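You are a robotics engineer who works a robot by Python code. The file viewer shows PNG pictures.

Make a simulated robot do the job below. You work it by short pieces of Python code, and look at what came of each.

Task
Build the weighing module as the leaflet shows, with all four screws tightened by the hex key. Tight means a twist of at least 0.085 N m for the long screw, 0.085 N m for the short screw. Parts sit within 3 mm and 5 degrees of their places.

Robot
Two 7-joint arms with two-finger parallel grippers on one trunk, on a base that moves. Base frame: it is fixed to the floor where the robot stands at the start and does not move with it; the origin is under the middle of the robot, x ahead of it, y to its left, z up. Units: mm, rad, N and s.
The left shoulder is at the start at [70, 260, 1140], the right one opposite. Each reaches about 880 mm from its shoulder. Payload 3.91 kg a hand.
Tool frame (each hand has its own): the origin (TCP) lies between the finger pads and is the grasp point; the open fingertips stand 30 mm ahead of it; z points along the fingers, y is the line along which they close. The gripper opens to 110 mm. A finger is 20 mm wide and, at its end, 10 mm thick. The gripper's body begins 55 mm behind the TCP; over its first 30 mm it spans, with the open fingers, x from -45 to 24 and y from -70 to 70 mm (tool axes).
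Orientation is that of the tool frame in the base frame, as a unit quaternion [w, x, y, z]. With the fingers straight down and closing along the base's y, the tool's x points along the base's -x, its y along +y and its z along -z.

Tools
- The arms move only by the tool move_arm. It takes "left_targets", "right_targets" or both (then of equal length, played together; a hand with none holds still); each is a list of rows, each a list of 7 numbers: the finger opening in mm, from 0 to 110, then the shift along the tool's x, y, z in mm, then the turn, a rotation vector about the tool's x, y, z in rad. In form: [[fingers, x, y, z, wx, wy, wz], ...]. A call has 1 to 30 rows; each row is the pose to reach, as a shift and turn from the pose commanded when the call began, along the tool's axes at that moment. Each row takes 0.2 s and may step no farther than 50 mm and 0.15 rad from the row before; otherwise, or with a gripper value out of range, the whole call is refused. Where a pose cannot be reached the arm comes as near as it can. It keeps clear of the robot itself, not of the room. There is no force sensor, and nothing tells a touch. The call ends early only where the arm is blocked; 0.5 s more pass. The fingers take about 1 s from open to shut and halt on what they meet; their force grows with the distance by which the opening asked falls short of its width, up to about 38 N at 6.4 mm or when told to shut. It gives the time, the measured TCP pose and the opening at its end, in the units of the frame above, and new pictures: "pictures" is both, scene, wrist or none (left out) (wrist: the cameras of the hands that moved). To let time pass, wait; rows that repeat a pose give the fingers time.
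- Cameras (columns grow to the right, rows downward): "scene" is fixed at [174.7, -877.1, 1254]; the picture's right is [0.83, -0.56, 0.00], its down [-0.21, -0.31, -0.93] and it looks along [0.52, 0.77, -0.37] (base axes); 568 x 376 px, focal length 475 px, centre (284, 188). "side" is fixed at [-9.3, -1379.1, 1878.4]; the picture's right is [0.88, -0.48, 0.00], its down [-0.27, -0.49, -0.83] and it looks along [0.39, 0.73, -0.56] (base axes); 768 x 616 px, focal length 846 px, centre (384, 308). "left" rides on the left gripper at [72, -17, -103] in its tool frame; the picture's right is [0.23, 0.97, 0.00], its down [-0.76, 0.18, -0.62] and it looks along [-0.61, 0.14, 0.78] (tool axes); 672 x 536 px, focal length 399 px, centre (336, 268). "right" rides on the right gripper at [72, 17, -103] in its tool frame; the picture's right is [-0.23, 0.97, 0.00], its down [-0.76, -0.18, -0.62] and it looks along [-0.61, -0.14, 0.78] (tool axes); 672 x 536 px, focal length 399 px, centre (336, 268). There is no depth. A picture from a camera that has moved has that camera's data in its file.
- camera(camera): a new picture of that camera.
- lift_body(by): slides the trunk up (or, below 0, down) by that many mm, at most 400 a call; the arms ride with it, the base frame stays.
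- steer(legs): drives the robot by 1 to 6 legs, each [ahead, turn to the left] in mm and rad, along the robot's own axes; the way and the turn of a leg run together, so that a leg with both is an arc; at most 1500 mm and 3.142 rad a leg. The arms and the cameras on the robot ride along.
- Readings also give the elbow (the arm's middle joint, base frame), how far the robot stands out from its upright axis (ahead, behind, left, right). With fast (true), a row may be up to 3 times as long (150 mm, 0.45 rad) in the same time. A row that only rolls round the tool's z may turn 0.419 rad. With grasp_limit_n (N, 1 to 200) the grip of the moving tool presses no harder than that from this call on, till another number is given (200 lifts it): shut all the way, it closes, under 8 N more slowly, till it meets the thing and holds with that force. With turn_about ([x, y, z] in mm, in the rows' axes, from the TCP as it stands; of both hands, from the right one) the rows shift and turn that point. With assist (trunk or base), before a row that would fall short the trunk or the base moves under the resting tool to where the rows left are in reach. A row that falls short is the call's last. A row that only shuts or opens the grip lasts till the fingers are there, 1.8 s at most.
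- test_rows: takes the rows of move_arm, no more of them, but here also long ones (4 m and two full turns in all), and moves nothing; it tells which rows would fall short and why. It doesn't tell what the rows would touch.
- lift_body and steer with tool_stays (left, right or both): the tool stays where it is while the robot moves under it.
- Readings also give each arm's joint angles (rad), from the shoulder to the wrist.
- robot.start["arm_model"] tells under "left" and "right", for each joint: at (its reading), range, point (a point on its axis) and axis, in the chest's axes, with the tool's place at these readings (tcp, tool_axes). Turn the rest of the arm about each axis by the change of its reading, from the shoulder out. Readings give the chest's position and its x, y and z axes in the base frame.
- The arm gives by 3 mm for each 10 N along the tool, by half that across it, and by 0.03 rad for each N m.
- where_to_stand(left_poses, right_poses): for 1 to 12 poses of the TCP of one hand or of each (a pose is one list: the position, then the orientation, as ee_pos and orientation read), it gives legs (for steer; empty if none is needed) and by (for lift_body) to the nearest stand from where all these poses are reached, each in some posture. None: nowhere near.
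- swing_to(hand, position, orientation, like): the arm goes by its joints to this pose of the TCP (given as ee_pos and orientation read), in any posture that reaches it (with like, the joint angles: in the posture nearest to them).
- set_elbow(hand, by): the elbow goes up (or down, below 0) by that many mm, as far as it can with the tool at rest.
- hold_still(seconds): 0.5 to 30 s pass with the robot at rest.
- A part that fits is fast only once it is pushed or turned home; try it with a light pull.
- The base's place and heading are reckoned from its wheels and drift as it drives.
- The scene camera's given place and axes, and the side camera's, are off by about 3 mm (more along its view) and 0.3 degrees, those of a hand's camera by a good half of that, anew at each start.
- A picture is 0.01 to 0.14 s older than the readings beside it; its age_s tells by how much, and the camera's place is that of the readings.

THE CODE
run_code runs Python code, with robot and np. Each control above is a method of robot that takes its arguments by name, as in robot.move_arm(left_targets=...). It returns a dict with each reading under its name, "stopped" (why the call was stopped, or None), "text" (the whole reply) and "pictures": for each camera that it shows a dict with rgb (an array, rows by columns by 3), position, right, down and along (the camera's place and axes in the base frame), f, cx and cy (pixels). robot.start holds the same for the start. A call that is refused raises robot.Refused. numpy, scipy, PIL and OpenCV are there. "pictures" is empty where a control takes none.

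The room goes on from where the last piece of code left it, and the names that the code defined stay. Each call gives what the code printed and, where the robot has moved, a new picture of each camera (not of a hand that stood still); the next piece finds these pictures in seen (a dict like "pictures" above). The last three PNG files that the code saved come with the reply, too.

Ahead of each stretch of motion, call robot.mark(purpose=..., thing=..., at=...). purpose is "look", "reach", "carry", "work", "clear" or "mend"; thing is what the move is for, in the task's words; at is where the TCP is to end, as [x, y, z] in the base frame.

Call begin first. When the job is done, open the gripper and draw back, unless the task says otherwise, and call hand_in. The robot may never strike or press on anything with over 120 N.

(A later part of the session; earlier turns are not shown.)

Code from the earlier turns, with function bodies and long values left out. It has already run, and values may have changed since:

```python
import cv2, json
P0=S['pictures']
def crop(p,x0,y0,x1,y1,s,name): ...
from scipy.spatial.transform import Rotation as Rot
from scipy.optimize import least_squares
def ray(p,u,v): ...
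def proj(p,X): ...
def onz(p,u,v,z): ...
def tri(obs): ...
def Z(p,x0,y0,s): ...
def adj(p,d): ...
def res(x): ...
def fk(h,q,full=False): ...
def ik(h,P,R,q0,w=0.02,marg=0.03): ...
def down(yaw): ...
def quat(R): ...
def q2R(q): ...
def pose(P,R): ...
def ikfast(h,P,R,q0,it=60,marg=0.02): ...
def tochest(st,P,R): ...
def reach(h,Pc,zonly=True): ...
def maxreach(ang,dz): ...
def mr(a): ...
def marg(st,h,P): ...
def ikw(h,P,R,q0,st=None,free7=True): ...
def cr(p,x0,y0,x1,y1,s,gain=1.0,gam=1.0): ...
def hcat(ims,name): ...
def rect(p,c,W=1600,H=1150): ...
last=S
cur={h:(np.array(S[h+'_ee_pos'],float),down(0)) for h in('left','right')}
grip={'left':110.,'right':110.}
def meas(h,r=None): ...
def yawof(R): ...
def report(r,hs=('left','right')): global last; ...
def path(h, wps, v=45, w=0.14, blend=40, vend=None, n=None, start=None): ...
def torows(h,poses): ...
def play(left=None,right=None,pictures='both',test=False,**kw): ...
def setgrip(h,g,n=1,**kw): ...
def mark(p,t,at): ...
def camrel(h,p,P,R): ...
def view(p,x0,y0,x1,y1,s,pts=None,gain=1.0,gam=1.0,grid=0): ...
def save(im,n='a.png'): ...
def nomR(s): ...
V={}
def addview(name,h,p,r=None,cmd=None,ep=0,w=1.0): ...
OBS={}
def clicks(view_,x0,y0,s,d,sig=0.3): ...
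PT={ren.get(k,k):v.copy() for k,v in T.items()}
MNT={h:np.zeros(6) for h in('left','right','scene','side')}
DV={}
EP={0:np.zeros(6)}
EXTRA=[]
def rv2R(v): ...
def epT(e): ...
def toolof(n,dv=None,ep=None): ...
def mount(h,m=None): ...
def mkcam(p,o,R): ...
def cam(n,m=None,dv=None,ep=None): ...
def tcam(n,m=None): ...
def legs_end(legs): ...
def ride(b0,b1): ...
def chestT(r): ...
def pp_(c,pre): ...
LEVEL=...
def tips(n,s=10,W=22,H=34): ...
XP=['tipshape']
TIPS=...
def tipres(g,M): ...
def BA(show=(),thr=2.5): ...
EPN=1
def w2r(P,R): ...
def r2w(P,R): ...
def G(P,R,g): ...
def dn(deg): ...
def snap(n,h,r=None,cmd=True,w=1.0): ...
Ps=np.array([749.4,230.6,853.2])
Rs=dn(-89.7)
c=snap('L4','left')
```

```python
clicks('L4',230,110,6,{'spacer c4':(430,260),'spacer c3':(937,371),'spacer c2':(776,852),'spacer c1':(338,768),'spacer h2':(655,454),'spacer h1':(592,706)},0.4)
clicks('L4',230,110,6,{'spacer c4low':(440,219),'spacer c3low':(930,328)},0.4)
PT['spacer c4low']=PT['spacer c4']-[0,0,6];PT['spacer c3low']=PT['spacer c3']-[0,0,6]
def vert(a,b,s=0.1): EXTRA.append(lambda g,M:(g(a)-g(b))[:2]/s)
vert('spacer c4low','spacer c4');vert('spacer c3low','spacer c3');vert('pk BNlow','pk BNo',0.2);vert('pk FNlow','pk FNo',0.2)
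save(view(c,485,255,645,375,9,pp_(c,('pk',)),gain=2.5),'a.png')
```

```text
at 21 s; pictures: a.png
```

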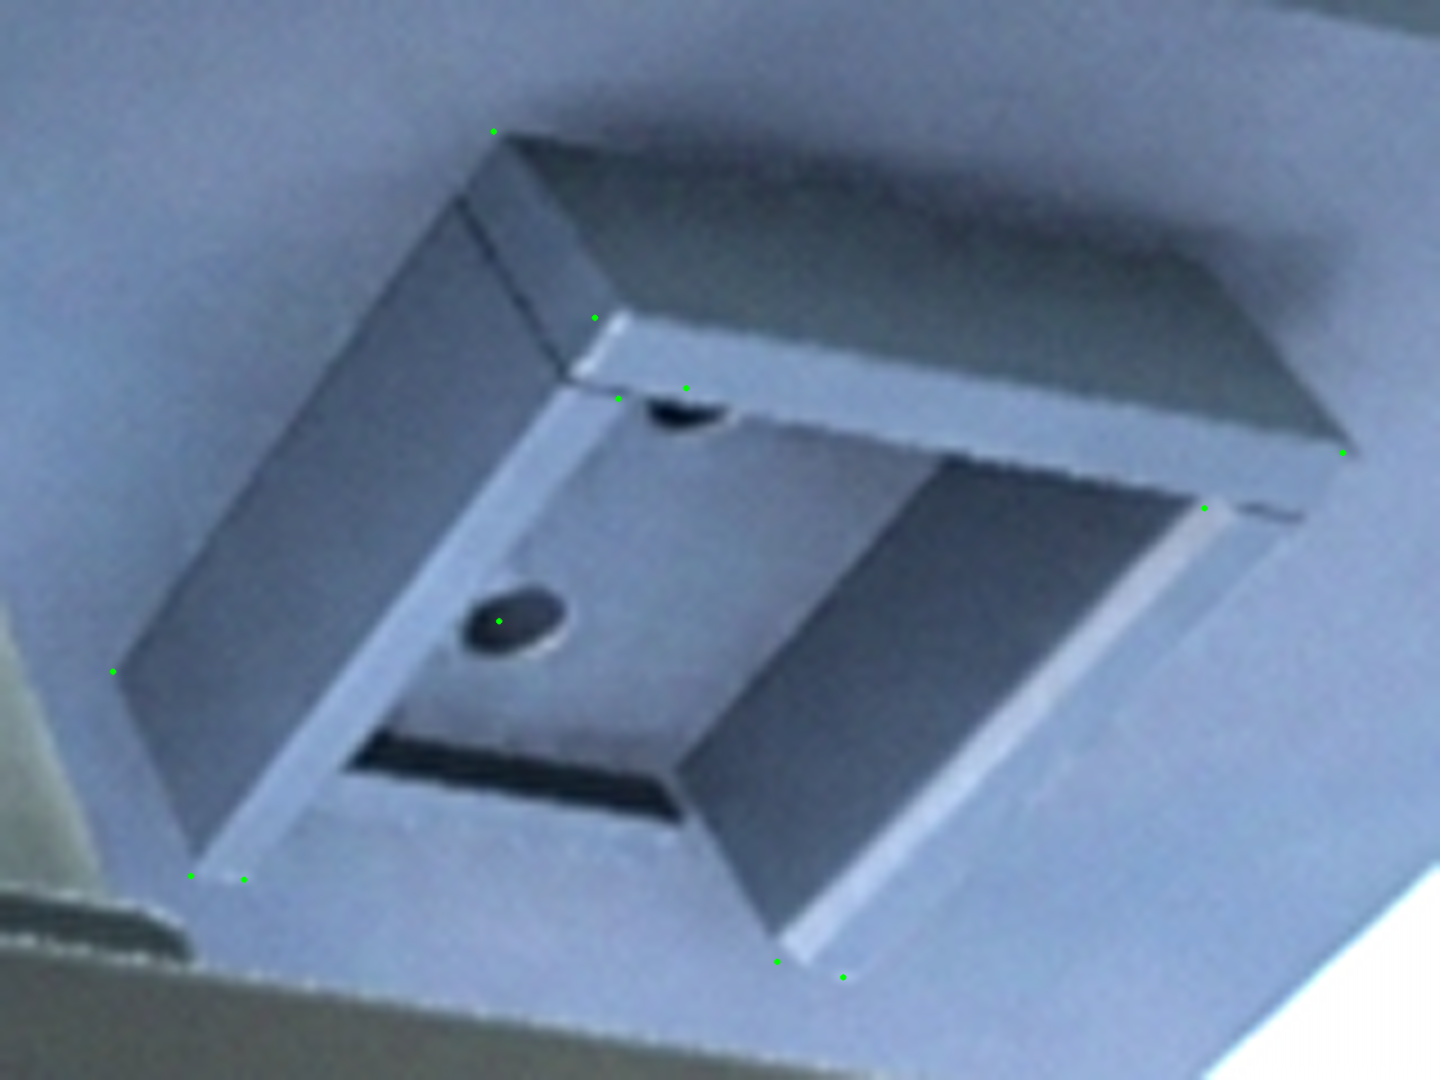

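```python
clicks('L4',485,255,9,{'pk BNlow':(502,133),'pk BNo':(622,311),'pk BFo':(1360,457),'pk FNlow':(114,680),'pk FNo':(196,877),'pk h1':(514,622),'pk FFi':(801,964),'pk BFi':(1228,509),'pk BNi':(632,397)},0.4)
for k in('pk FFi','pk FNi','pk BNi','pk BFi'): OBS[('L3',k)]=OBS[('L3',k)][:2]+(1.0,)
BA(('pk','spacer'))
c=cam('L4');Pt,Rt=toolof('L4');print('tool',Pt,yawof(Rt),'cmd',r2w(*cur['left'])[0])
for k in PT:
    if k.startswith('spacer'): print(k,Rt.T@(PT[k]-Pt))
zb=PT['pk h1'][2]
for u,v in[(383,730),(662,773),(676,773),(945,457)]: print(onz(c,485+u/9,255+v/9,zb))
for u,v in[(343,770),(684,824)]: print(onz(c,485+u/9,255+v/9,zb+3.5))
```

```text
chi2 200 n 573 par 252
left [-0.12  1.01  2.32 -0.06  0.28 -0.42] +- [0.27 0.22 0.39 1.33 1.28 1.  ]
right [ 0.81 -1.16 -1.95 -0.97 -1.56 -1.14] +- [0.28 0.25 0.41 1.46 1.4  1.06]
ep 1 [-4.4  -3.92 -0.56 -0.04 -0.09 -6.27]
pk BFi [883.14 210.79 829.64] +- [0.75 0.7  0.75]
pk BFo [886.86 215.39 829.66] +- [0.72 0.69 0.75]
pk BNi [850.87 210.72 829.63] +- [0.68 0.67 0.75]
pk BNlow [847.65 215.01 815.8 ] +- [0.63 0.63 0.75]
pk BNo [847.46 215.14 829.52] +- [0.63 0.63 0.74]
pk FFi [883.51 175.14 829.64] +- [0.76 0.73 0.75]
pk FFo [887.17 174.7  829.63] +- [0.74 0.72 0.75]
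pk FNi [851.05 174.63 829.63] +- [0.96 0.97 0.75]
pk FNlow [847.94 174.45 815.72] +- [0.63 0.63 0.75]
pk FNo [847.92 174.35 829.68] +- [0.63 0.63 0.74]
pk h1 [867.42 183.45 815.49] +- [0.68 0.67 0.77]
pk h2 [867.4  201.52 815.58] +- [0.7  0.68 0.78]
spacer c1 [734.81 212.67 826.01] +- [0.53 0.55 0.69]
spacer c2 [763.94 213.07 826.17] +- [0.55 0.57 0.7 ]
spacer c3 [763.91 248.26 826.06] +- [0.58 0.58 0.71]
spacer c3low [763.94 248.27 820.45] +- [0.58 0.59 0.84]
spacer c4 [734.43 248.06 826.02] +- [0.55 0.56 0.7 ]
spacer c4low [734.47 248.07 820.23] +- [0.55 0.57 0.86]
spacer h1 [749.48 221.62 826.35] +- [0.54 0.56 0.69]
spacer h2 [749.32 239.52 826.39] +- [0.56 0.57 0.71]
tool [749.4  230.25 853.66] -89.8597946065858 cmd [749.2  230.45 853.04]
spacer h1 [-8.62  0.07 27.31]
spacer c1 [-17.53 -14.62  27.67]
spacer c2 [-17.2   14.52  27.49]
spacer c3 [17.99 14.57 27.58]
spacer c4 [ 17.86 -14.91  27.64]
spacer h2 [ 9.28 -0.04 27.26]
spacer c4low [ 17.87 -14.87  33.43]
spacer c3low [18.   14.6  33.19]
[864.93 173.86 815.49]
[882.52 174.26 815.49]
[883.31 174.45 815.49]
[882.89 200.29 815.49]
[861.16 173.57 818.99]
[882.46 173.89 818.99]
at 21 s; pictures: none, as the robot has not moved
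```

```python
Ps2=Ps+[0,0.3,-0.7]
r=play(left=[G(Ps2,Rs,30),G(Ps2,Rs,0),G(Ps2,Rs,0)],pictures='wrist')
if last['left_gripper_width']>31: r=setgrip('left',0,pictures='wrist')
c=snap('L4g','left')
Pp=np.array([867.4,192.5,868.5]);Rp=dn(-89.8)
mark('carry','spacer',w2r(Pp-[0,0,8],Rp)[0])
if 26<last['left_gripper_width']<31:
    r=play(left=path('left',[G(Ps2+[0,0,32],Rs,0),G(Pp+[0,0,16],Rp,0),G(Pp,Rp,0)],v=25,blend=25))
    c=snap('L5','left')
    hcat([view(cam('L4g'),270,130,400,265,5,gain=1.3),view(c,255,110,415,270,6,pp_(c,('pk',)),gain=2)],'a.png')
```

```text
t 22.7 stopped None chest [364.4, -49.9, 1324.9] [363.7, -53.7, 0.374]
  left [752.6 234.1 854.1] err [ 0.28 -0.74  1.03] rot(mrad) [-0.04 -0.09 -3.01] w 29.1 q [1.454, 0.194, -2.196, 1.635, -0.93, -0.154, 1.063] elbow [663.8, 400.1, 1264.9]
L4g cam-cur [ 0.3  -0.97 -0.56] meas-cur [ 0.28 -0.74  1.03]
t 24.9 stopped None chest [364.6, -49.8, 1324.9] [363.7, -53.7, 0.374]
  left [869.5 197.9 869.8] err [-1.06  0.72  0.74] rot(mrad) [-0.04 -0.09 -1.27] w 29.1 q [1.442, -0.07, -2.171, 1.079, -0.984, 0.148, 0.867] elbow [697.6, 302.4, 1257.2]
L5 cam-cur [ 1.18 -0.58 -1.98] meas-cur [-1.06  0.72  0.74]
at 25 s; pictures: scene, left, side, a.png
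```

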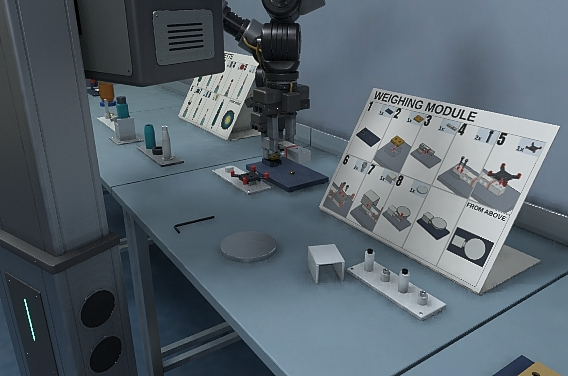

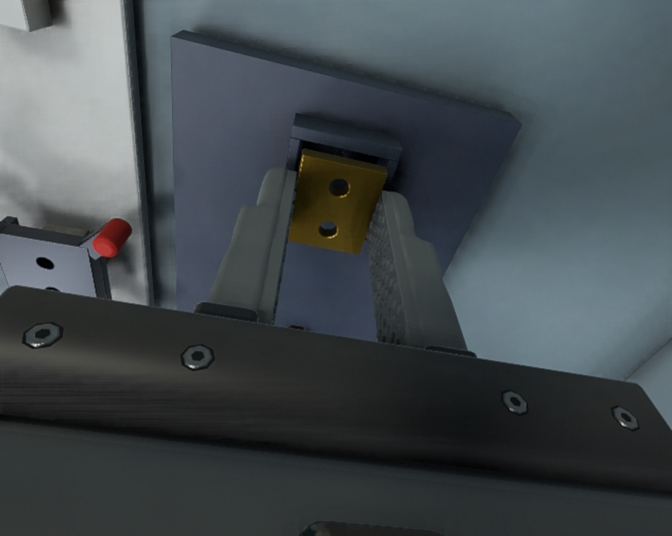

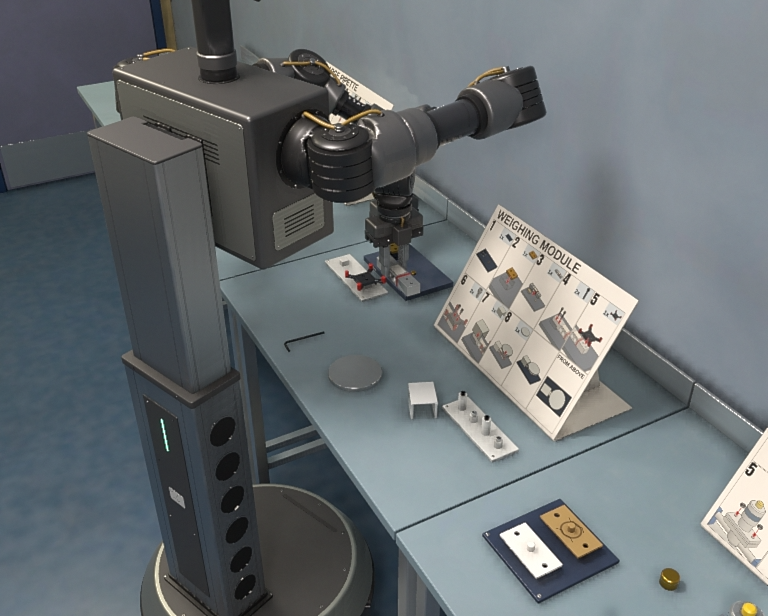

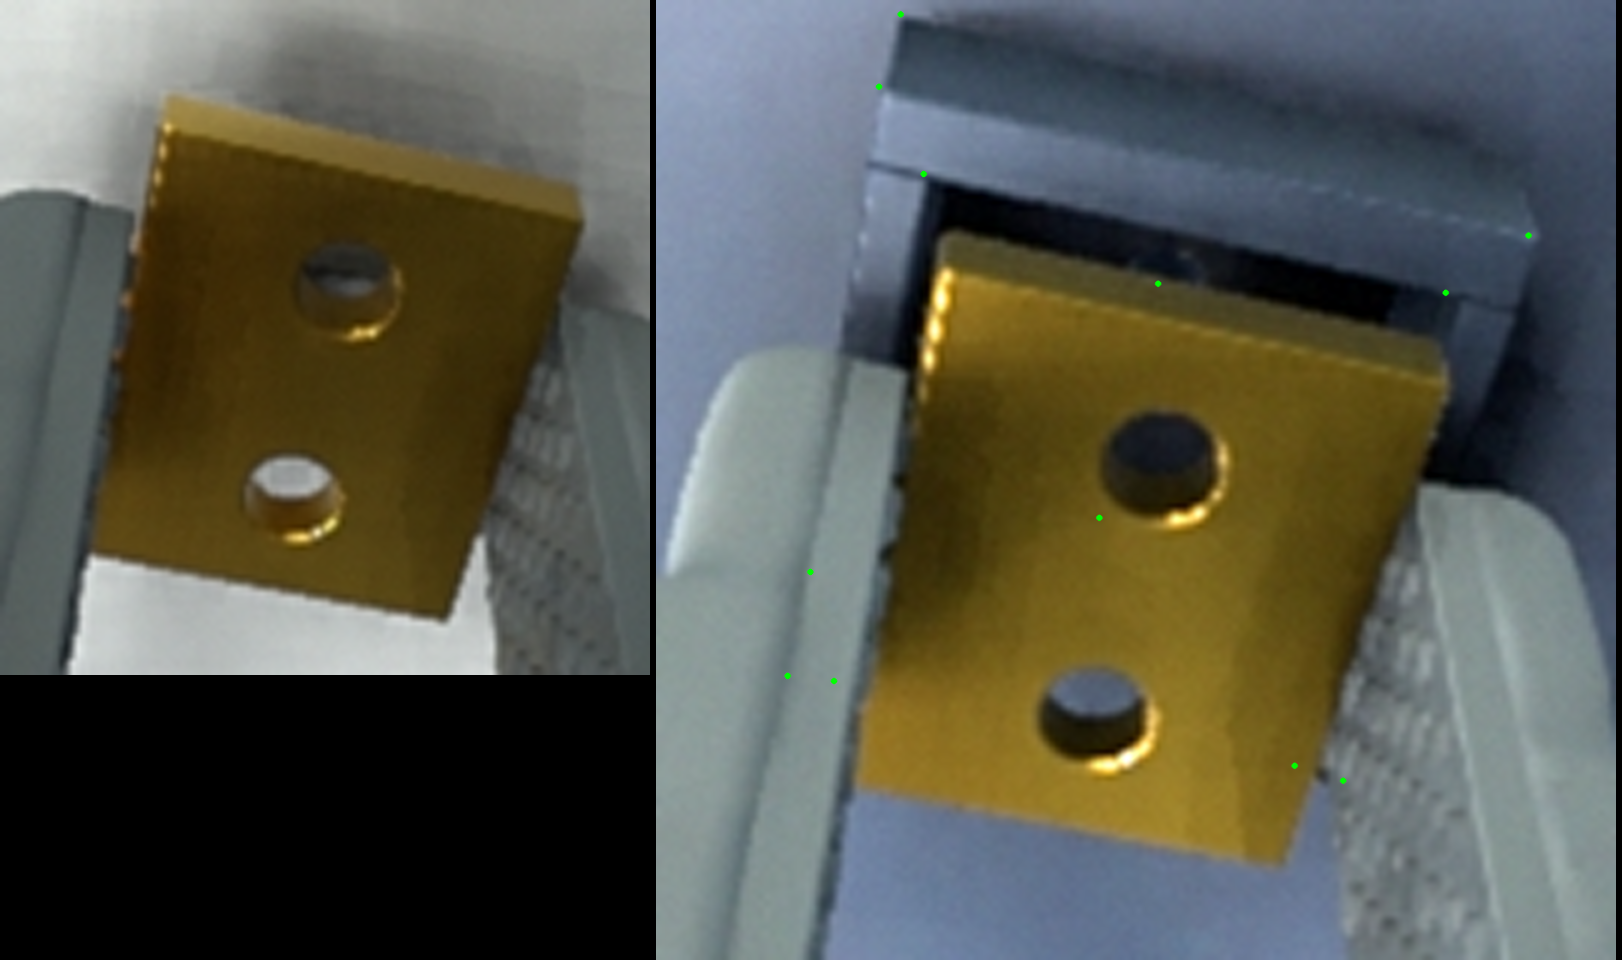

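```python
def clk(n,x0,y0,s,off,d,sig=0.35): clicks(n,x0-off/s,y0,s,d,sig)
clk('L5',255,110,6,656,{'pk BNlow':(903,17),'pk BNo':(882,89),'pk BFo':(1535,237),'pk BNi':(927,177),'pk BFi':(1459,300)})
def patches(n,keys,W=14,s=10,gain=1.5,name='a.png',percol=5):
    c=cam(n);ims=[];global PATCH;PATCH=[]
    for i,k in enumerate(keys):
        uv=proj(c,PT[k]);H_,W_=c['rgb'].shape[:2]
        x0=int(np.clip(round(uv[0])-W,0,W_-2*W));y0=int(np.clip(round(uv[1])-W,0,H_-2*W))
        sub=c['rgb'][y0:y0+2*W,x0:x0+2*W]
        g=min(5,235/max(1,np.percentile(sub,98)))
        im=view(c,x0,y0,x0+2*W,y0+2*W,s,None,gain=g)
        a,b=int((uv[0]-x0)*s),int((uv[1]-y0)*s);cv2.circle(im,(a,b),2,(0,255,0),-1)
        cv2.putText(im,k,(4,14),0,0.5,(255,255,0),1);ims.append(np.pad(im,((0,300-2*W*s),(0,300-2*W*s),(0,0))));PATCH.append((n,k,x0,y0,s))
    while len(ims)%percol: ims.append(np.zeros_like(ims[0]))
    save(np.vstack([np.hstack(ims[i:i+percol]) for i in range(0,len(ims),percol)]),name)
def pclick(d,sig=0.35,percol=5):
    for i,(n,k,x0,y0,s) in enumerate(PATCH):
        if k in d: OBS[(n,k)]=(x0+(d[k][0]-300*(i%percol))/s,y0+(d[k][1]-300*(i//percol))/s,sig)
patches('L5',['base c2','base c3','sph2','sp3'])
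```

```text
at 25 s; pictures: a.png
```

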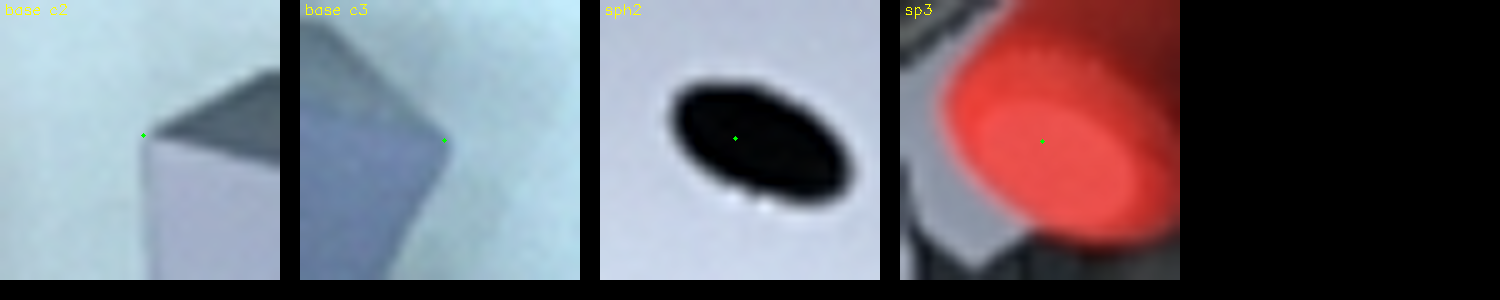

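```python
pclick({'base c2':(143,134),'base c3':(454,146),'sph2':(761,143),'sp3':(1058,162)},0.45)
BA(('pk h','pk BN','pk BF'))
def held(n,model,obs,x0=None,sig=(3,3,3,.01,.01,.01)):
    # pose correction (tool frame) of a held part; model: name->tool-frame point
    tc=tcam(n);ks=list(obs);M=np.array([model[k] for k in ks]);U=np.array([obs[k] for k in ks]);cen=np.array([0,0,27.])
    def f(x): return np.concatenate([((proj(tc,(M-cen)@rv2R(x[3:]).T+cen+x[:3])-U)/0.35).ravel(),x/np.array(sig)])
    r=least_squares(f,np.zeros(6));print('held',r.x[:3],r.x[3:]*1000,'res',np.abs(r.fun[:-6]).max()*0.35)
    return {k:rv2R(r.x[3:])@(v-cen)+cen+r.x[:3] for k,v in model.items()}
Pt,Rt=toolof('L4');mod={k:Rt.T@(PT[k]-Pt) for k in PT if k.startswith('spacer')}
o={k:(255+(a-656)/6,110+b/6) for k,(a,b) in {'spacer c4':(934,266),'spacer c3':(1450,381),'spacer c2':(1281,868),'spacer h2':(1165,470),'spacer h1':(1098,719),'spacer c4low':(945,228),'spacer c3low':(1439,339)}.items()}
hm=held('L5',mod,o,sig=(1,1,1,.005,.01,.005))
Pt,Rt=toolof('L5');print('tool',Pt,yawof(Rt),'cmd',r2w(*cur['left'])[0])
for k in hm: print(k,hm[k],Pt+Rt@hm[k])
```

```text
chi2 215 n 597 par 258
left [ 0.01  0.96  2.31 -0.78  0.36 -0.24] +- [0.27 0.21 0.39 1.29 1.23 0.98]
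right [ 0.87 -1.17 -1.97 -1.21 -1.41 -1.07] +- [0.28 0.25 0.41 1.46 1.4  1.05]
ep 1 [-4.61 -3.86 -0.61 -0.33 -0.12 -7.46]
pk BFi [883.64 210.58 829.77] +- [0.65 0.66 0.71]
pk BFo [886.92 215.43 829.92] +- [0.65 0.66 0.71]
pk BNi [850.87 210.79 829.9 ] +- [0.6  0.63 0.7 ]
pk BNlow [847.63 215.09 816.19] +- [0.6  0.62 0.7 ]
pk BNo [847.46 215.23 829.8 ] +- [0.6  0.62 0.69]
pk h1 [867.47 183.49 815.81] +- [0.66 0.66 0.74]
pk h2 [867.45 201.55 815.91] +- [0.68 0.67 0.75]
held [ 0.21 -0.   -1.94] [-0.52 -2.11  2.74] res 0.664003701125722
tool [867.15 192.5  867.85] -90.01225717054052 cmd [867.42 192.42 868.4 ]
spacer h1 [-8.38  0.04 25.31] [867.19 184.09 842.56]
spacer c1 [-17.27 -14.67  25.67] [852.47 175.21 842.21]
spacer c2 [-17.01  14.47  25.46] [881.61 175.46 842.41]
spacer c3 [18.18 14.61 25.63] [881.76 210.66 842.2 ]
spacer c4 [ 18.14 -14.86  25.71] [852.29 210.62 842.13]
spacer h2 [ 9.51 -0.02 25.3 ] [867.13 201.99 842.54]
spacer c4low [ 18.13 -14.82  31.51] [852.33 210.6  836.33]
spacer c3low [18.19 14.64 31.22] [881.79 210.66 836.61]
at 25 s; pictures: none, as the robot has not moved
```

```python
P1=Pp+[0.3,-0.45,-7.9];Rp=dn(-89.7)
mark('carry','spacer',w2r(P1,Rp)[0])
Pc_,Rc_=cur['left']
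def rel(h,d,dyaw=0,g=None):
    Re,_=epT(EP[EPN]);P,R=cur[h]
    return (P+Re.T@np.array(d,float),Rot.from_euler('z',np.radians(dyaw)).as_matrix()@R,grip[h] if g is None else g)
r=play(left=[rel('left',[0.3,-0.45,-3],0.1),rel('left',[0.3,-0.45,-6.2],0.1),rel('left',[0.3,-0.45,-7.9],0.1)],pictures='wrist')
c=snap('L6','left')
save(view(c,255,110,415,270,6,pp_(c,('pk',)),gain=2),'a.png')
```

```text
t 25.8 stopped None chest [364.6, -49.9, 1324.9] [363.7, -53.7, 0.374]
  left [870.5 197.2 862. ] err [-0.37  0.47  0.84] rot(mrad) [-0.04 -0.09 -3.01] w 29.1 q [1.428, -0.077, -2.176, 1.058, -0.977, 0.148, 0.86] elbow [699.4, 300.1, 1250.4]
L6 cam-cur [-0.09 -1.07  1.06] meas-cur [-0.37  0.47  0.84]
at 26 s; pictures: scene, left, side, a.png
```

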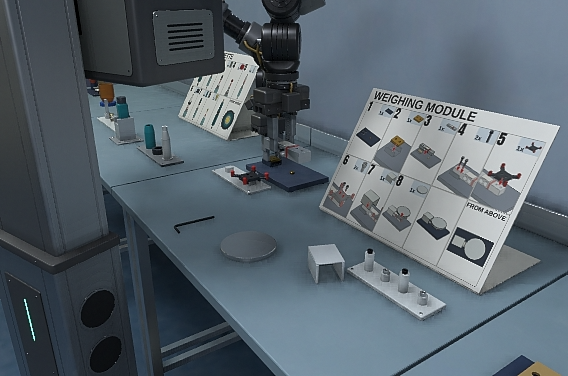

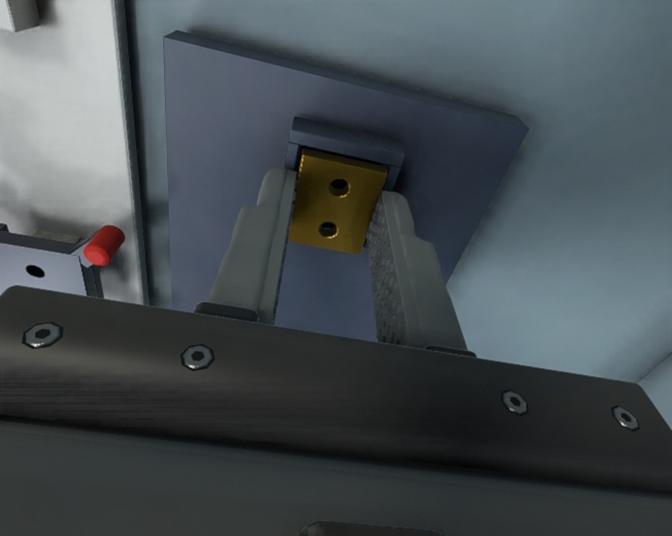

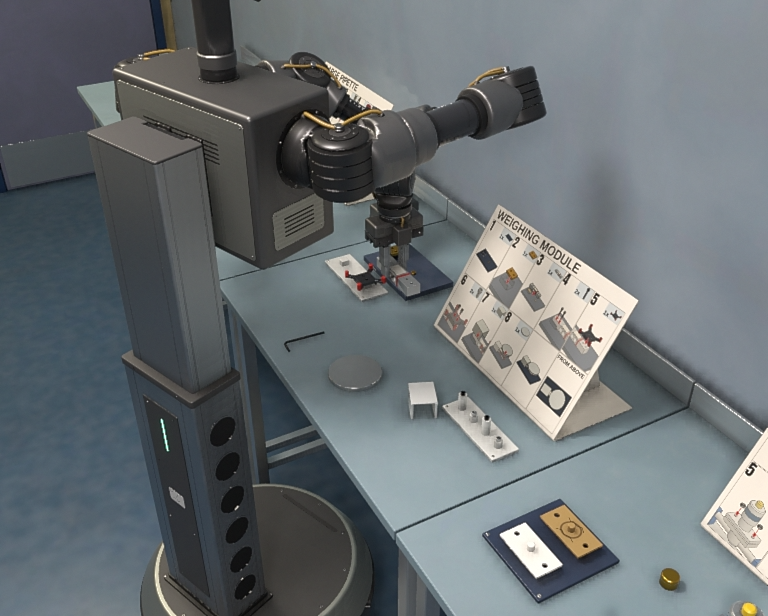

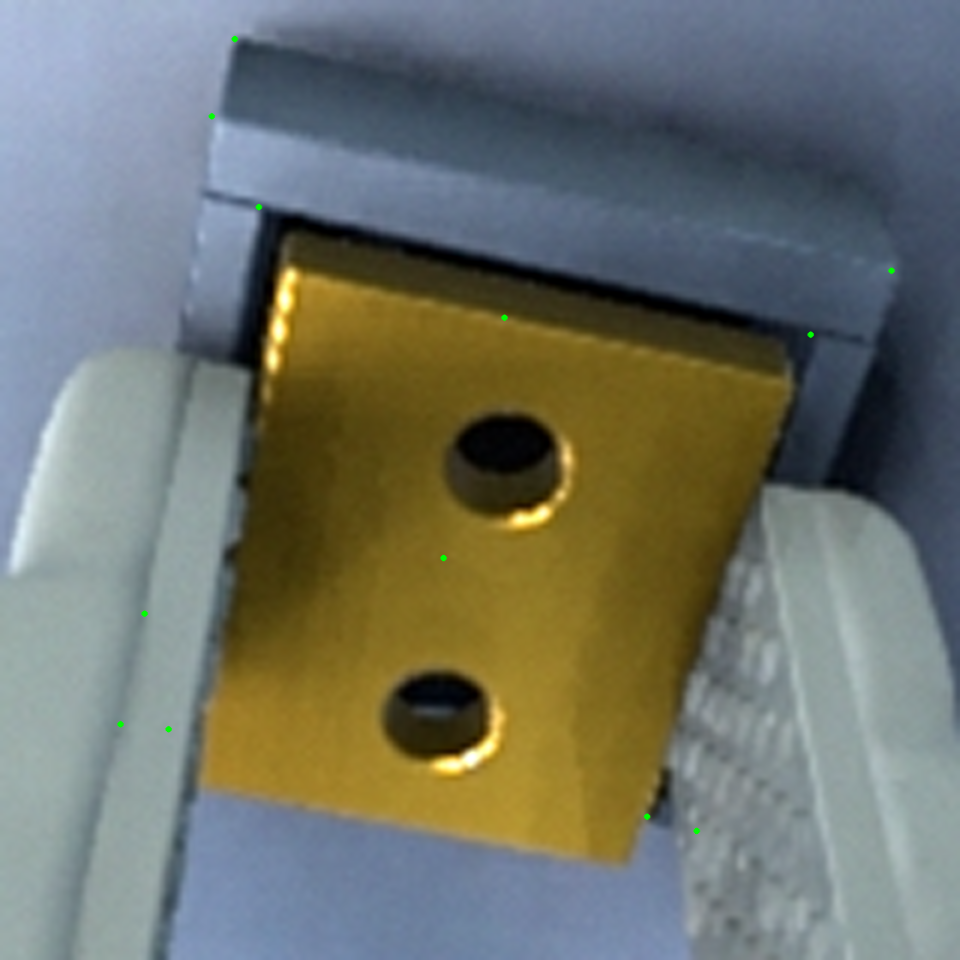

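```python
clk('L6',255,110,6,0,{'pk BNlow':(235,39),'pk BNo':(213,117),'pk BFo':(898,268),'pk BNi':(260,208),'pk BFi':(822,334)})
patches('L6',['base c2','base c3','sph2','sp3'])
BA(('pk h','pk BN','pk BF'))
Pt,Rt=toolof('L6');print('tool',Pt,yawof(Rt),'cmd',r2w(*cur['left'])[0])
for k in hm: print(k,Pt+Rt@hm[k])
```

```text
chi2 224 n 613 par 264
left [ 0.03  0.91  2.31 -0.96  0.66 -0.17] +- [0.27 0.21 0.39 1.28 1.22 0.97]
right [ 0.89 -1.17 -1.98 -1.26 -1.37 -1.05] +- [0.28 0.25 0.41 1.46 1.4  1.05]
ep 1 [-4.73 -3.89 -0.68 -0.36 -0.14 -7.79]
pk BFi [883.79 210.63 829.83] +- [0.63 0.65 0.7 ]
pk BFo [886.9  215.52 830.02] +- [0.64 0.65 0.7 ]
pk BNi [850.83 210.81 830.02] +- [0.59 0.62 0.69]
pk BNlow [847.58 215.12 816.35] +- [0.59 0.61 0.69]
pk BNo [847.42 215.25 829.92] +- [0.58 0.61 0.68]
pk h1 [867.46 183.54 815.94] +- [0.65 0.66 0.73]
pk h2 [867.43 201.59 816.03] +- [0.67 0.67 0.74]
tool [867.37 191.48 860.58] -89.98597024494455 cmd [867.67 191.9  860.42]
spacer h1 [867.42 183.08 835.28]
spacer c1 [852.71 174.19 834.92]
spacer c2 [881.85 174.46 835.13]
spacer c3 [881.98 209.65 834.94]
spacer c4 [852.51 209.6  834.86]
spacer h2 [867.35 200.98 835.27]
spacer c4low [852.55 209.59 829.06]
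spacer c3low [882.01 209.66 829.35]
at 26 s; pictures: a.png
```

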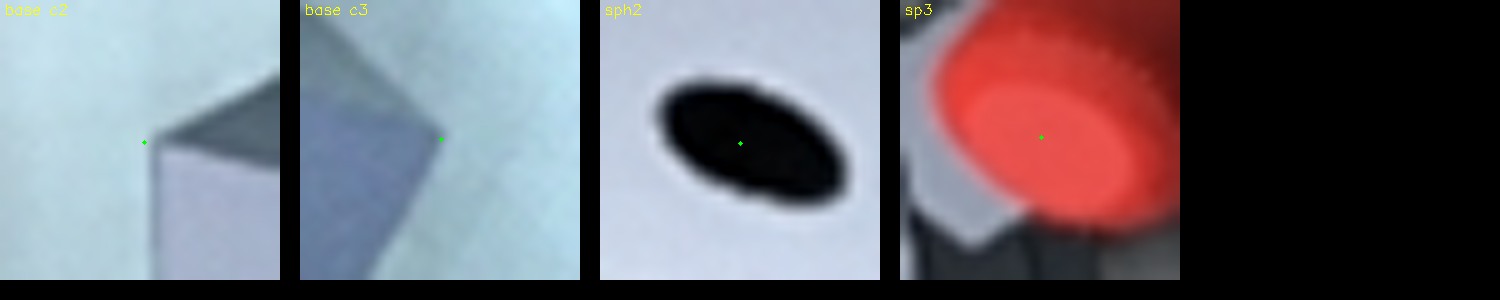

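```python
pclick({'base c2':(150,137),'base c3':(448,133),'sph2':(754,143),'sp3':(1050,152)},0.5)
a=rel('left',[0,0.6,-0.4])
r=play(left=[a,a,(a[0],a[1],38),(a[0],a[1],38)],pictures='wrist')
c=snap('L7','left')
save(view(c,255,110,415,270,6,pp_(c,('pk h',)),gain=2),'a.png')
```

```text
t 26.9 stopped None chest [364.5, -49.9, 1324.9] [363.7, -53.7, 0.374]
  left [870.9 197.2 861.7] err [ 0.04 -0.13  0.94] rot(mrad) [-0.04 -0.09 -3.01] w 38.3 q [1.426, -0.079, -2.178, 1.052, -0.977, 0.15, 0.859] elbow [699.4, 300.1, 1250.4]
L7 cam-cur [ 0.36 -1.58  1.17] meas-cur [ 0.04 -0.13  0.94]
at 27 s; pictures: scene, left, side, a.png
```

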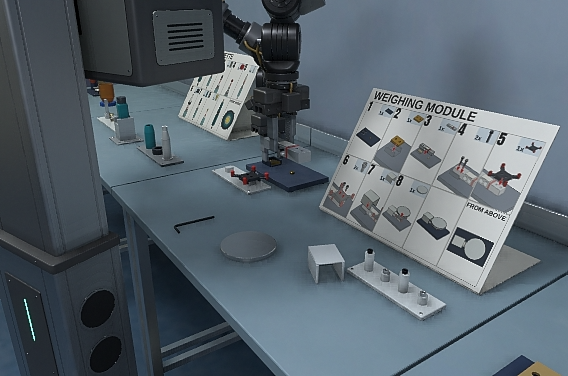

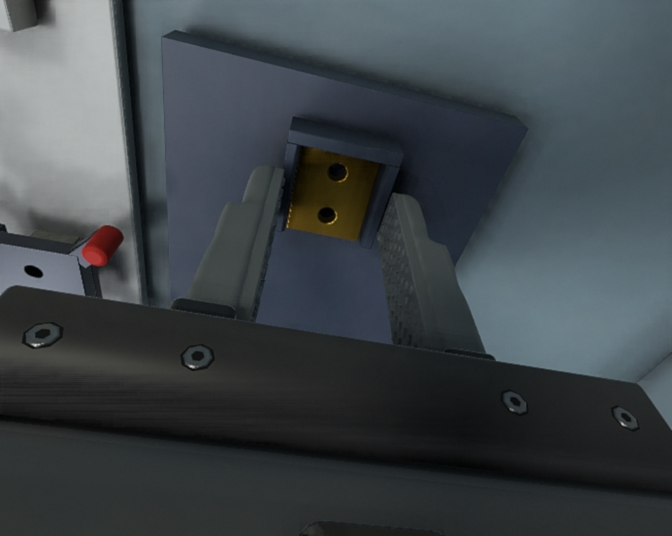

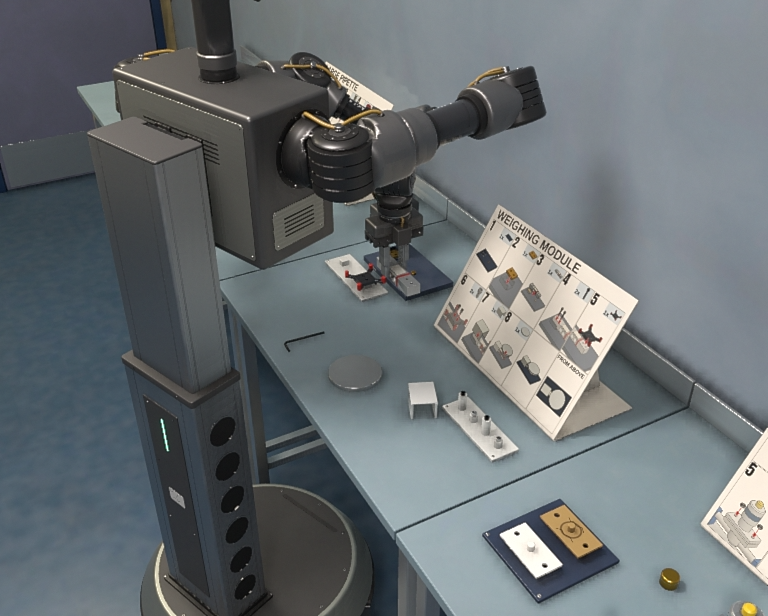

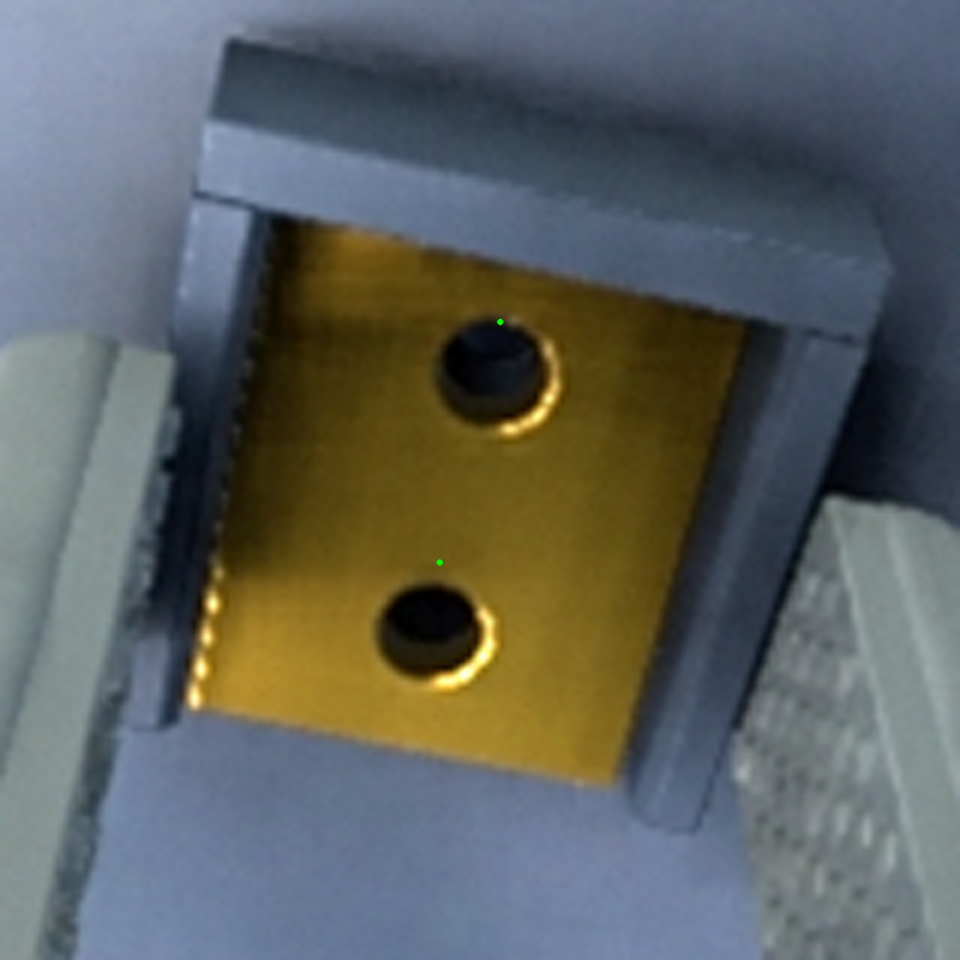

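```python
clk('L7',255,110,6,0,{'pk BNlow':(230,38),'pk BNo':(208,116),'pk BFo':(892,268),'pk BNi':(254,207),'pk BFi':(816,334),'pk FFo':(698,832)})
BA(('pk h','pk BN','pk F'))
c=cam('L7')
for z in(822,823.5,825):
    print(z,[onz(c,255+u/6,110+v/6,z) for u,v in[(498,376),(436,633),(188,707),(619,786)]])
Pt,Rt=toolof('L7')
mod2={k:v+[0,0,13] for k,v in hm.items()}
o={k:(255+a/6,110+b/6) for k,(a,b) in {'spacer c1':(188,707),'spacer c2':(619,786),'spacer h2':(498,376),'spacer h1':(436,633)}.items()}
h2=held('L7',mod2,o,sig=(2,1,3,.01,.1,.02))
for k in h2: print(k,Pt+Rt@h2[k])
```

```text
chi2 235 n 639 par 270
left [ 0.04  0.91  2.31 -1.02  0.63 -0.2 ] +- [0.27 0.21 0.39 1.27 1.21 0.96]
right [ 0.9  -1.18 -1.98 -1.29 -1.31 -1.01] +- [0.28 0.25 0.41 1.46 1.4  1.05]
ep 1 [-4.78 -3.88 -0.65 -0.42 -0.15 -8.14]
pk BNi [850.82 210.85 830.02] +- [0.58 0.61 0.68]
pk BNlow [847.58 215.17 816.36] +- [0.58 0.61 0.68]
pk BNo [847.44 215.3  829.92] +- [0.58 0.61 0.67]
pk FFi [883.69 175.16 829.96] +- [0.7  0.71 0.69]
pk FFo [887.32 174.82 829.94] +- [0.63 0.67 0.69]
pk FNi [851.17 174.77 829.95] +- [0.94 0.96 0.69]
pk FNlow [848.06 174.57 816.12] +- [0.59 0.61 0.7 ]
pk FNo [848.05 174.46 830.01] +- [0.59 0.61 0.68]
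pk h1 [867.51 183.57 815.92] +- [0.65 0.66 0.72]
pk h2 [867.48 201.63 816.01] +- [0.67 0.67 0.73]
822 [array([867.41, 200.35, 822.  ]), array([867.65, 181.29, 822.  ]), array([852.28, 171.63, 822.  ]), array([882.93, 172.02, 822.  ])]
823.5 [array([867.24, 201.04, 823.5 ]), array([867.47, 182.18, 823.5 ]), array([852.27, 172.62, 823.5 ]), array([882.59, 173.01, 823.5 ])]
825 [array([867.07, 201.72, 825.  ]), array([867.3 , 183.07, 825.  ]), array([852.27, 173.62, 825.  ]), array([882.25, 174.  , 825.  ])]
held [ 2.1  -0.75 -4.76] [  2.04 -65.03  -3.69] res 0.25079180880527474
spacer h1 [867.02 184.57 827.67]
spacer c1 [852.35 175.62 827.92]
spacer c2 [881.48 176.01 828.05]
spacer c3 [881.48 211.12 825.57]
spacer c4 [852.01 210.95 825.55]
spacer h2 [866.89 202.43 826.5 ]
spacer c4low [852.04 210.56 819.77]
spacer c3low [881.5  210.76 819.99]
at 27 s; pictures: none, as the robot has not moved
```

```python
sc2=dict(cam('sc'));sc2['rgb']=seen['scene']['rgb']
X=np.array([[852.5,174.8,822],[882,174.8,822],[852.5,174.8,826],[882,174.8,826]])
hcat([view(sc2,255,146,295,178,18,proj(sc2,X),gain=2),view(cam('sc'),255,146,295,178,18,proj(sc2,X),gain=2)],'a.png')
save(view(c,300,150,370,235,12,None,gain=3,gam=0.6),'b.png')
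```

```text
at 27 s; pictures: a.png, b.png
```

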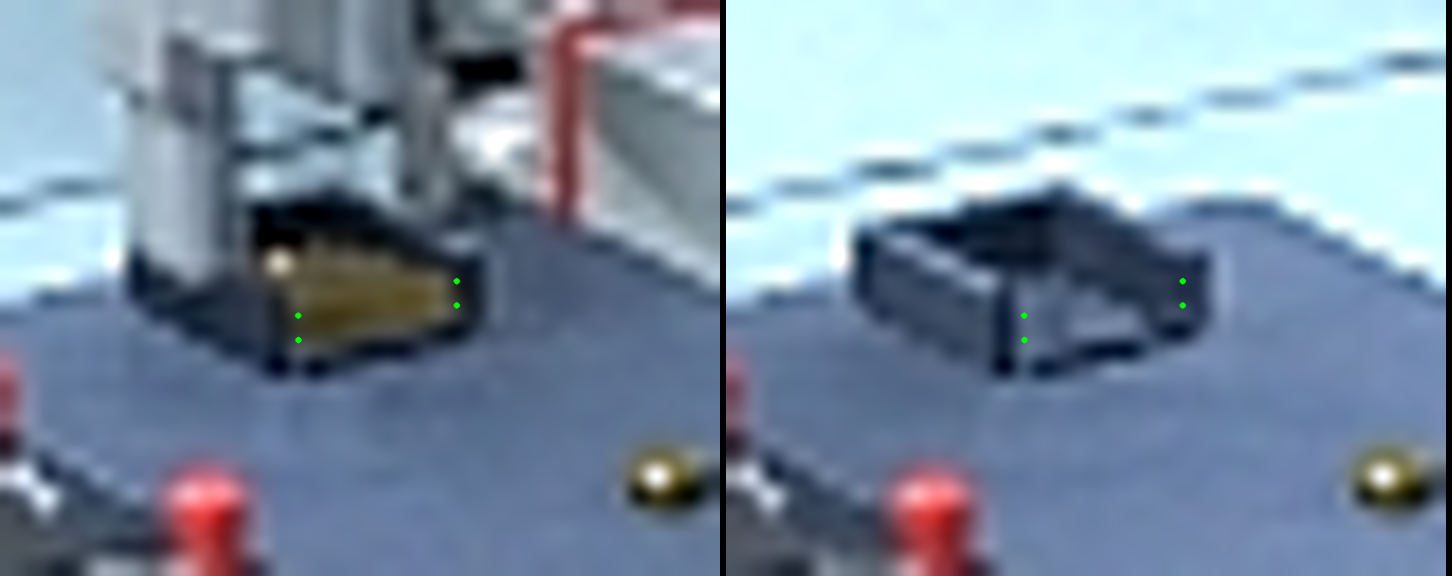

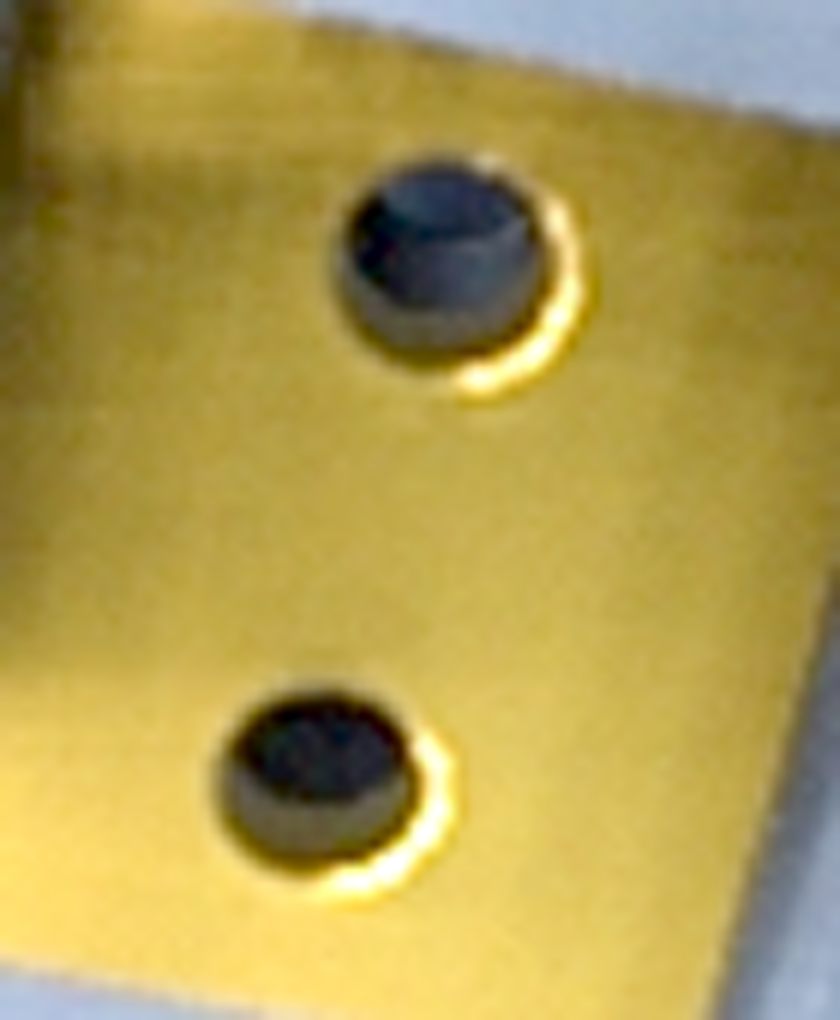

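```python
Pt,Rt=toolof('L7');print(Pt)
tg=lambda y,z,g: rel('left',[0,y-Pt[1],z-Pt[2]],0,g)
mark('mend','spacer',tg(165.4,852,0)[0])
r=play(left=[tg(182,862.5,20),tg(168,862,0),tg(160,858,0),tg(160.3,853.2,0),tg(162.8,853,0),tg(164.4,853,0),tg(165.3,852.9,0),tg(165.3,851.6,0)],pictures='both')
c=snap('L8','left')
save(view(c,255,40,435,220,6,pp_(c,('pk ',)),gain=2),'a.png')
```

```text
[867.72 191.59 860.64]
t 28.8 stopped None chest [364.5, -50.1, 1324.5] [363.7, -53.7, 0.374]
  left [871.9 169.4 853.1] err [ 0.83 -1.64  1.4 ] rot(mrad) [-0.04 -0.09 -3.01] w 0.0 q [1.407, -0.14, -2.201, 1.016, -0.963, 0.161, 0.894] elbow [702.2, 276.3, 1246.8]
L8 cam-cur [-0.27 -1.68  0.85] meas-cur [ 0.83 -1.64  1.4 ]
at 29 s; pictures: scene, left, side, a.png
```

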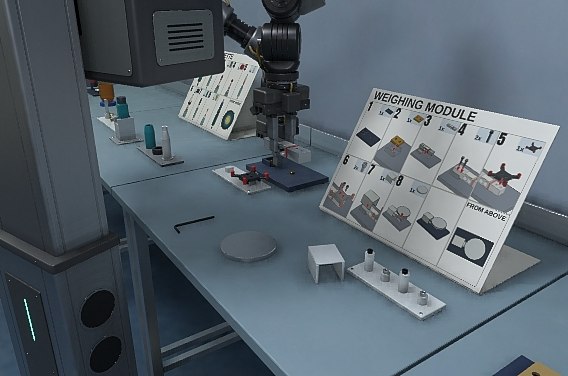

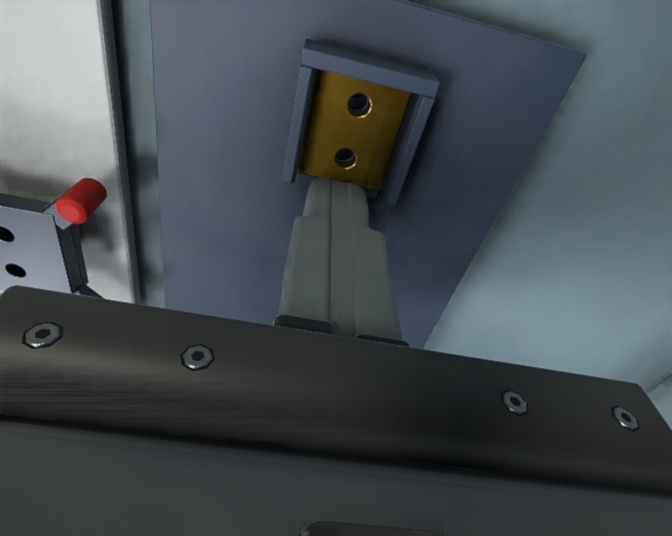

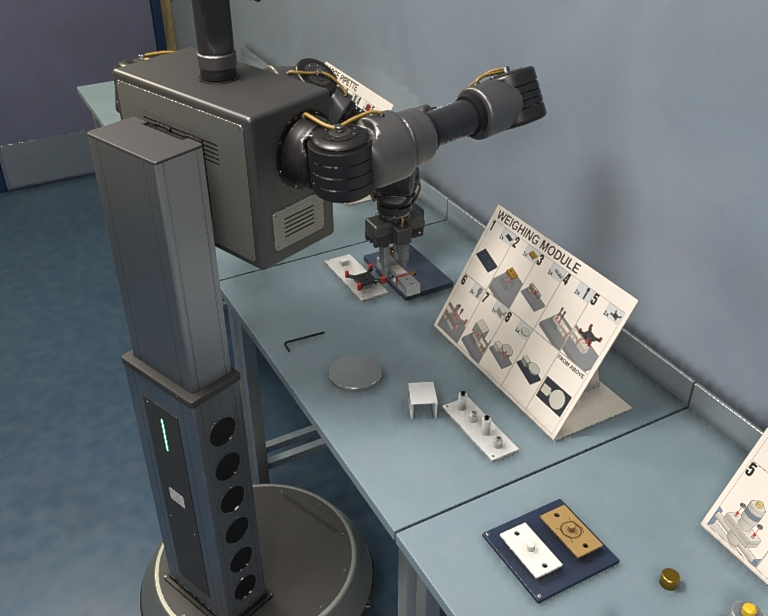

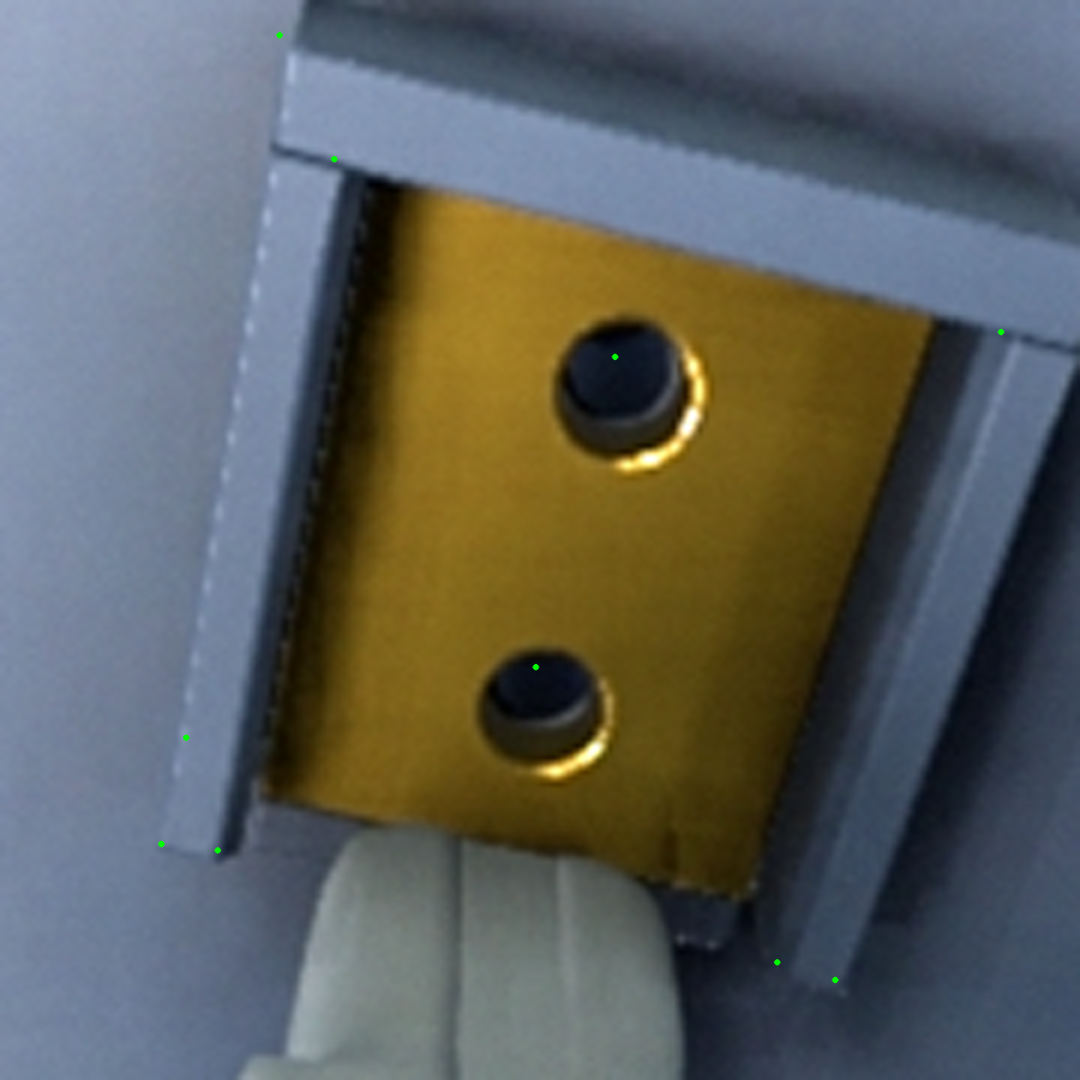

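```python
patches('L8',['sph1','sph2','sp3','base c3','pk BFo','pk BNlow'],percol=3)
Pt,Rt=toolof('R2');cmod={k:Rt.T@(PT[k]-Pt) for k in PT if k.startswith('cell')}
for k in cmod: print(k,cmod[k])
tc=tcam('R4');save(view(tc,240,35,410,330,4.5,proj(tc,np.array(list(cmod.values())))),'b.png')
```

```text
cell h1 [-74.09  -0.06  14.92]
cell h2 [-55.95   0.03  14.97]
cell h3 [22.91  0.06 14.88]
cell h4 [40.89  0.08 14.89]
cell c1 [-83.91  14.55  15.22]
cell c2 [-83.46 -14.89  14.94]
cell c3 [ 49.53 -14.59  14.94]
cell c4 [49.36 14.84 15.1 ]
cell c1 low [-83.58  13.84  37.5 ]
at 29 s; pictures: a.png, b.png
```

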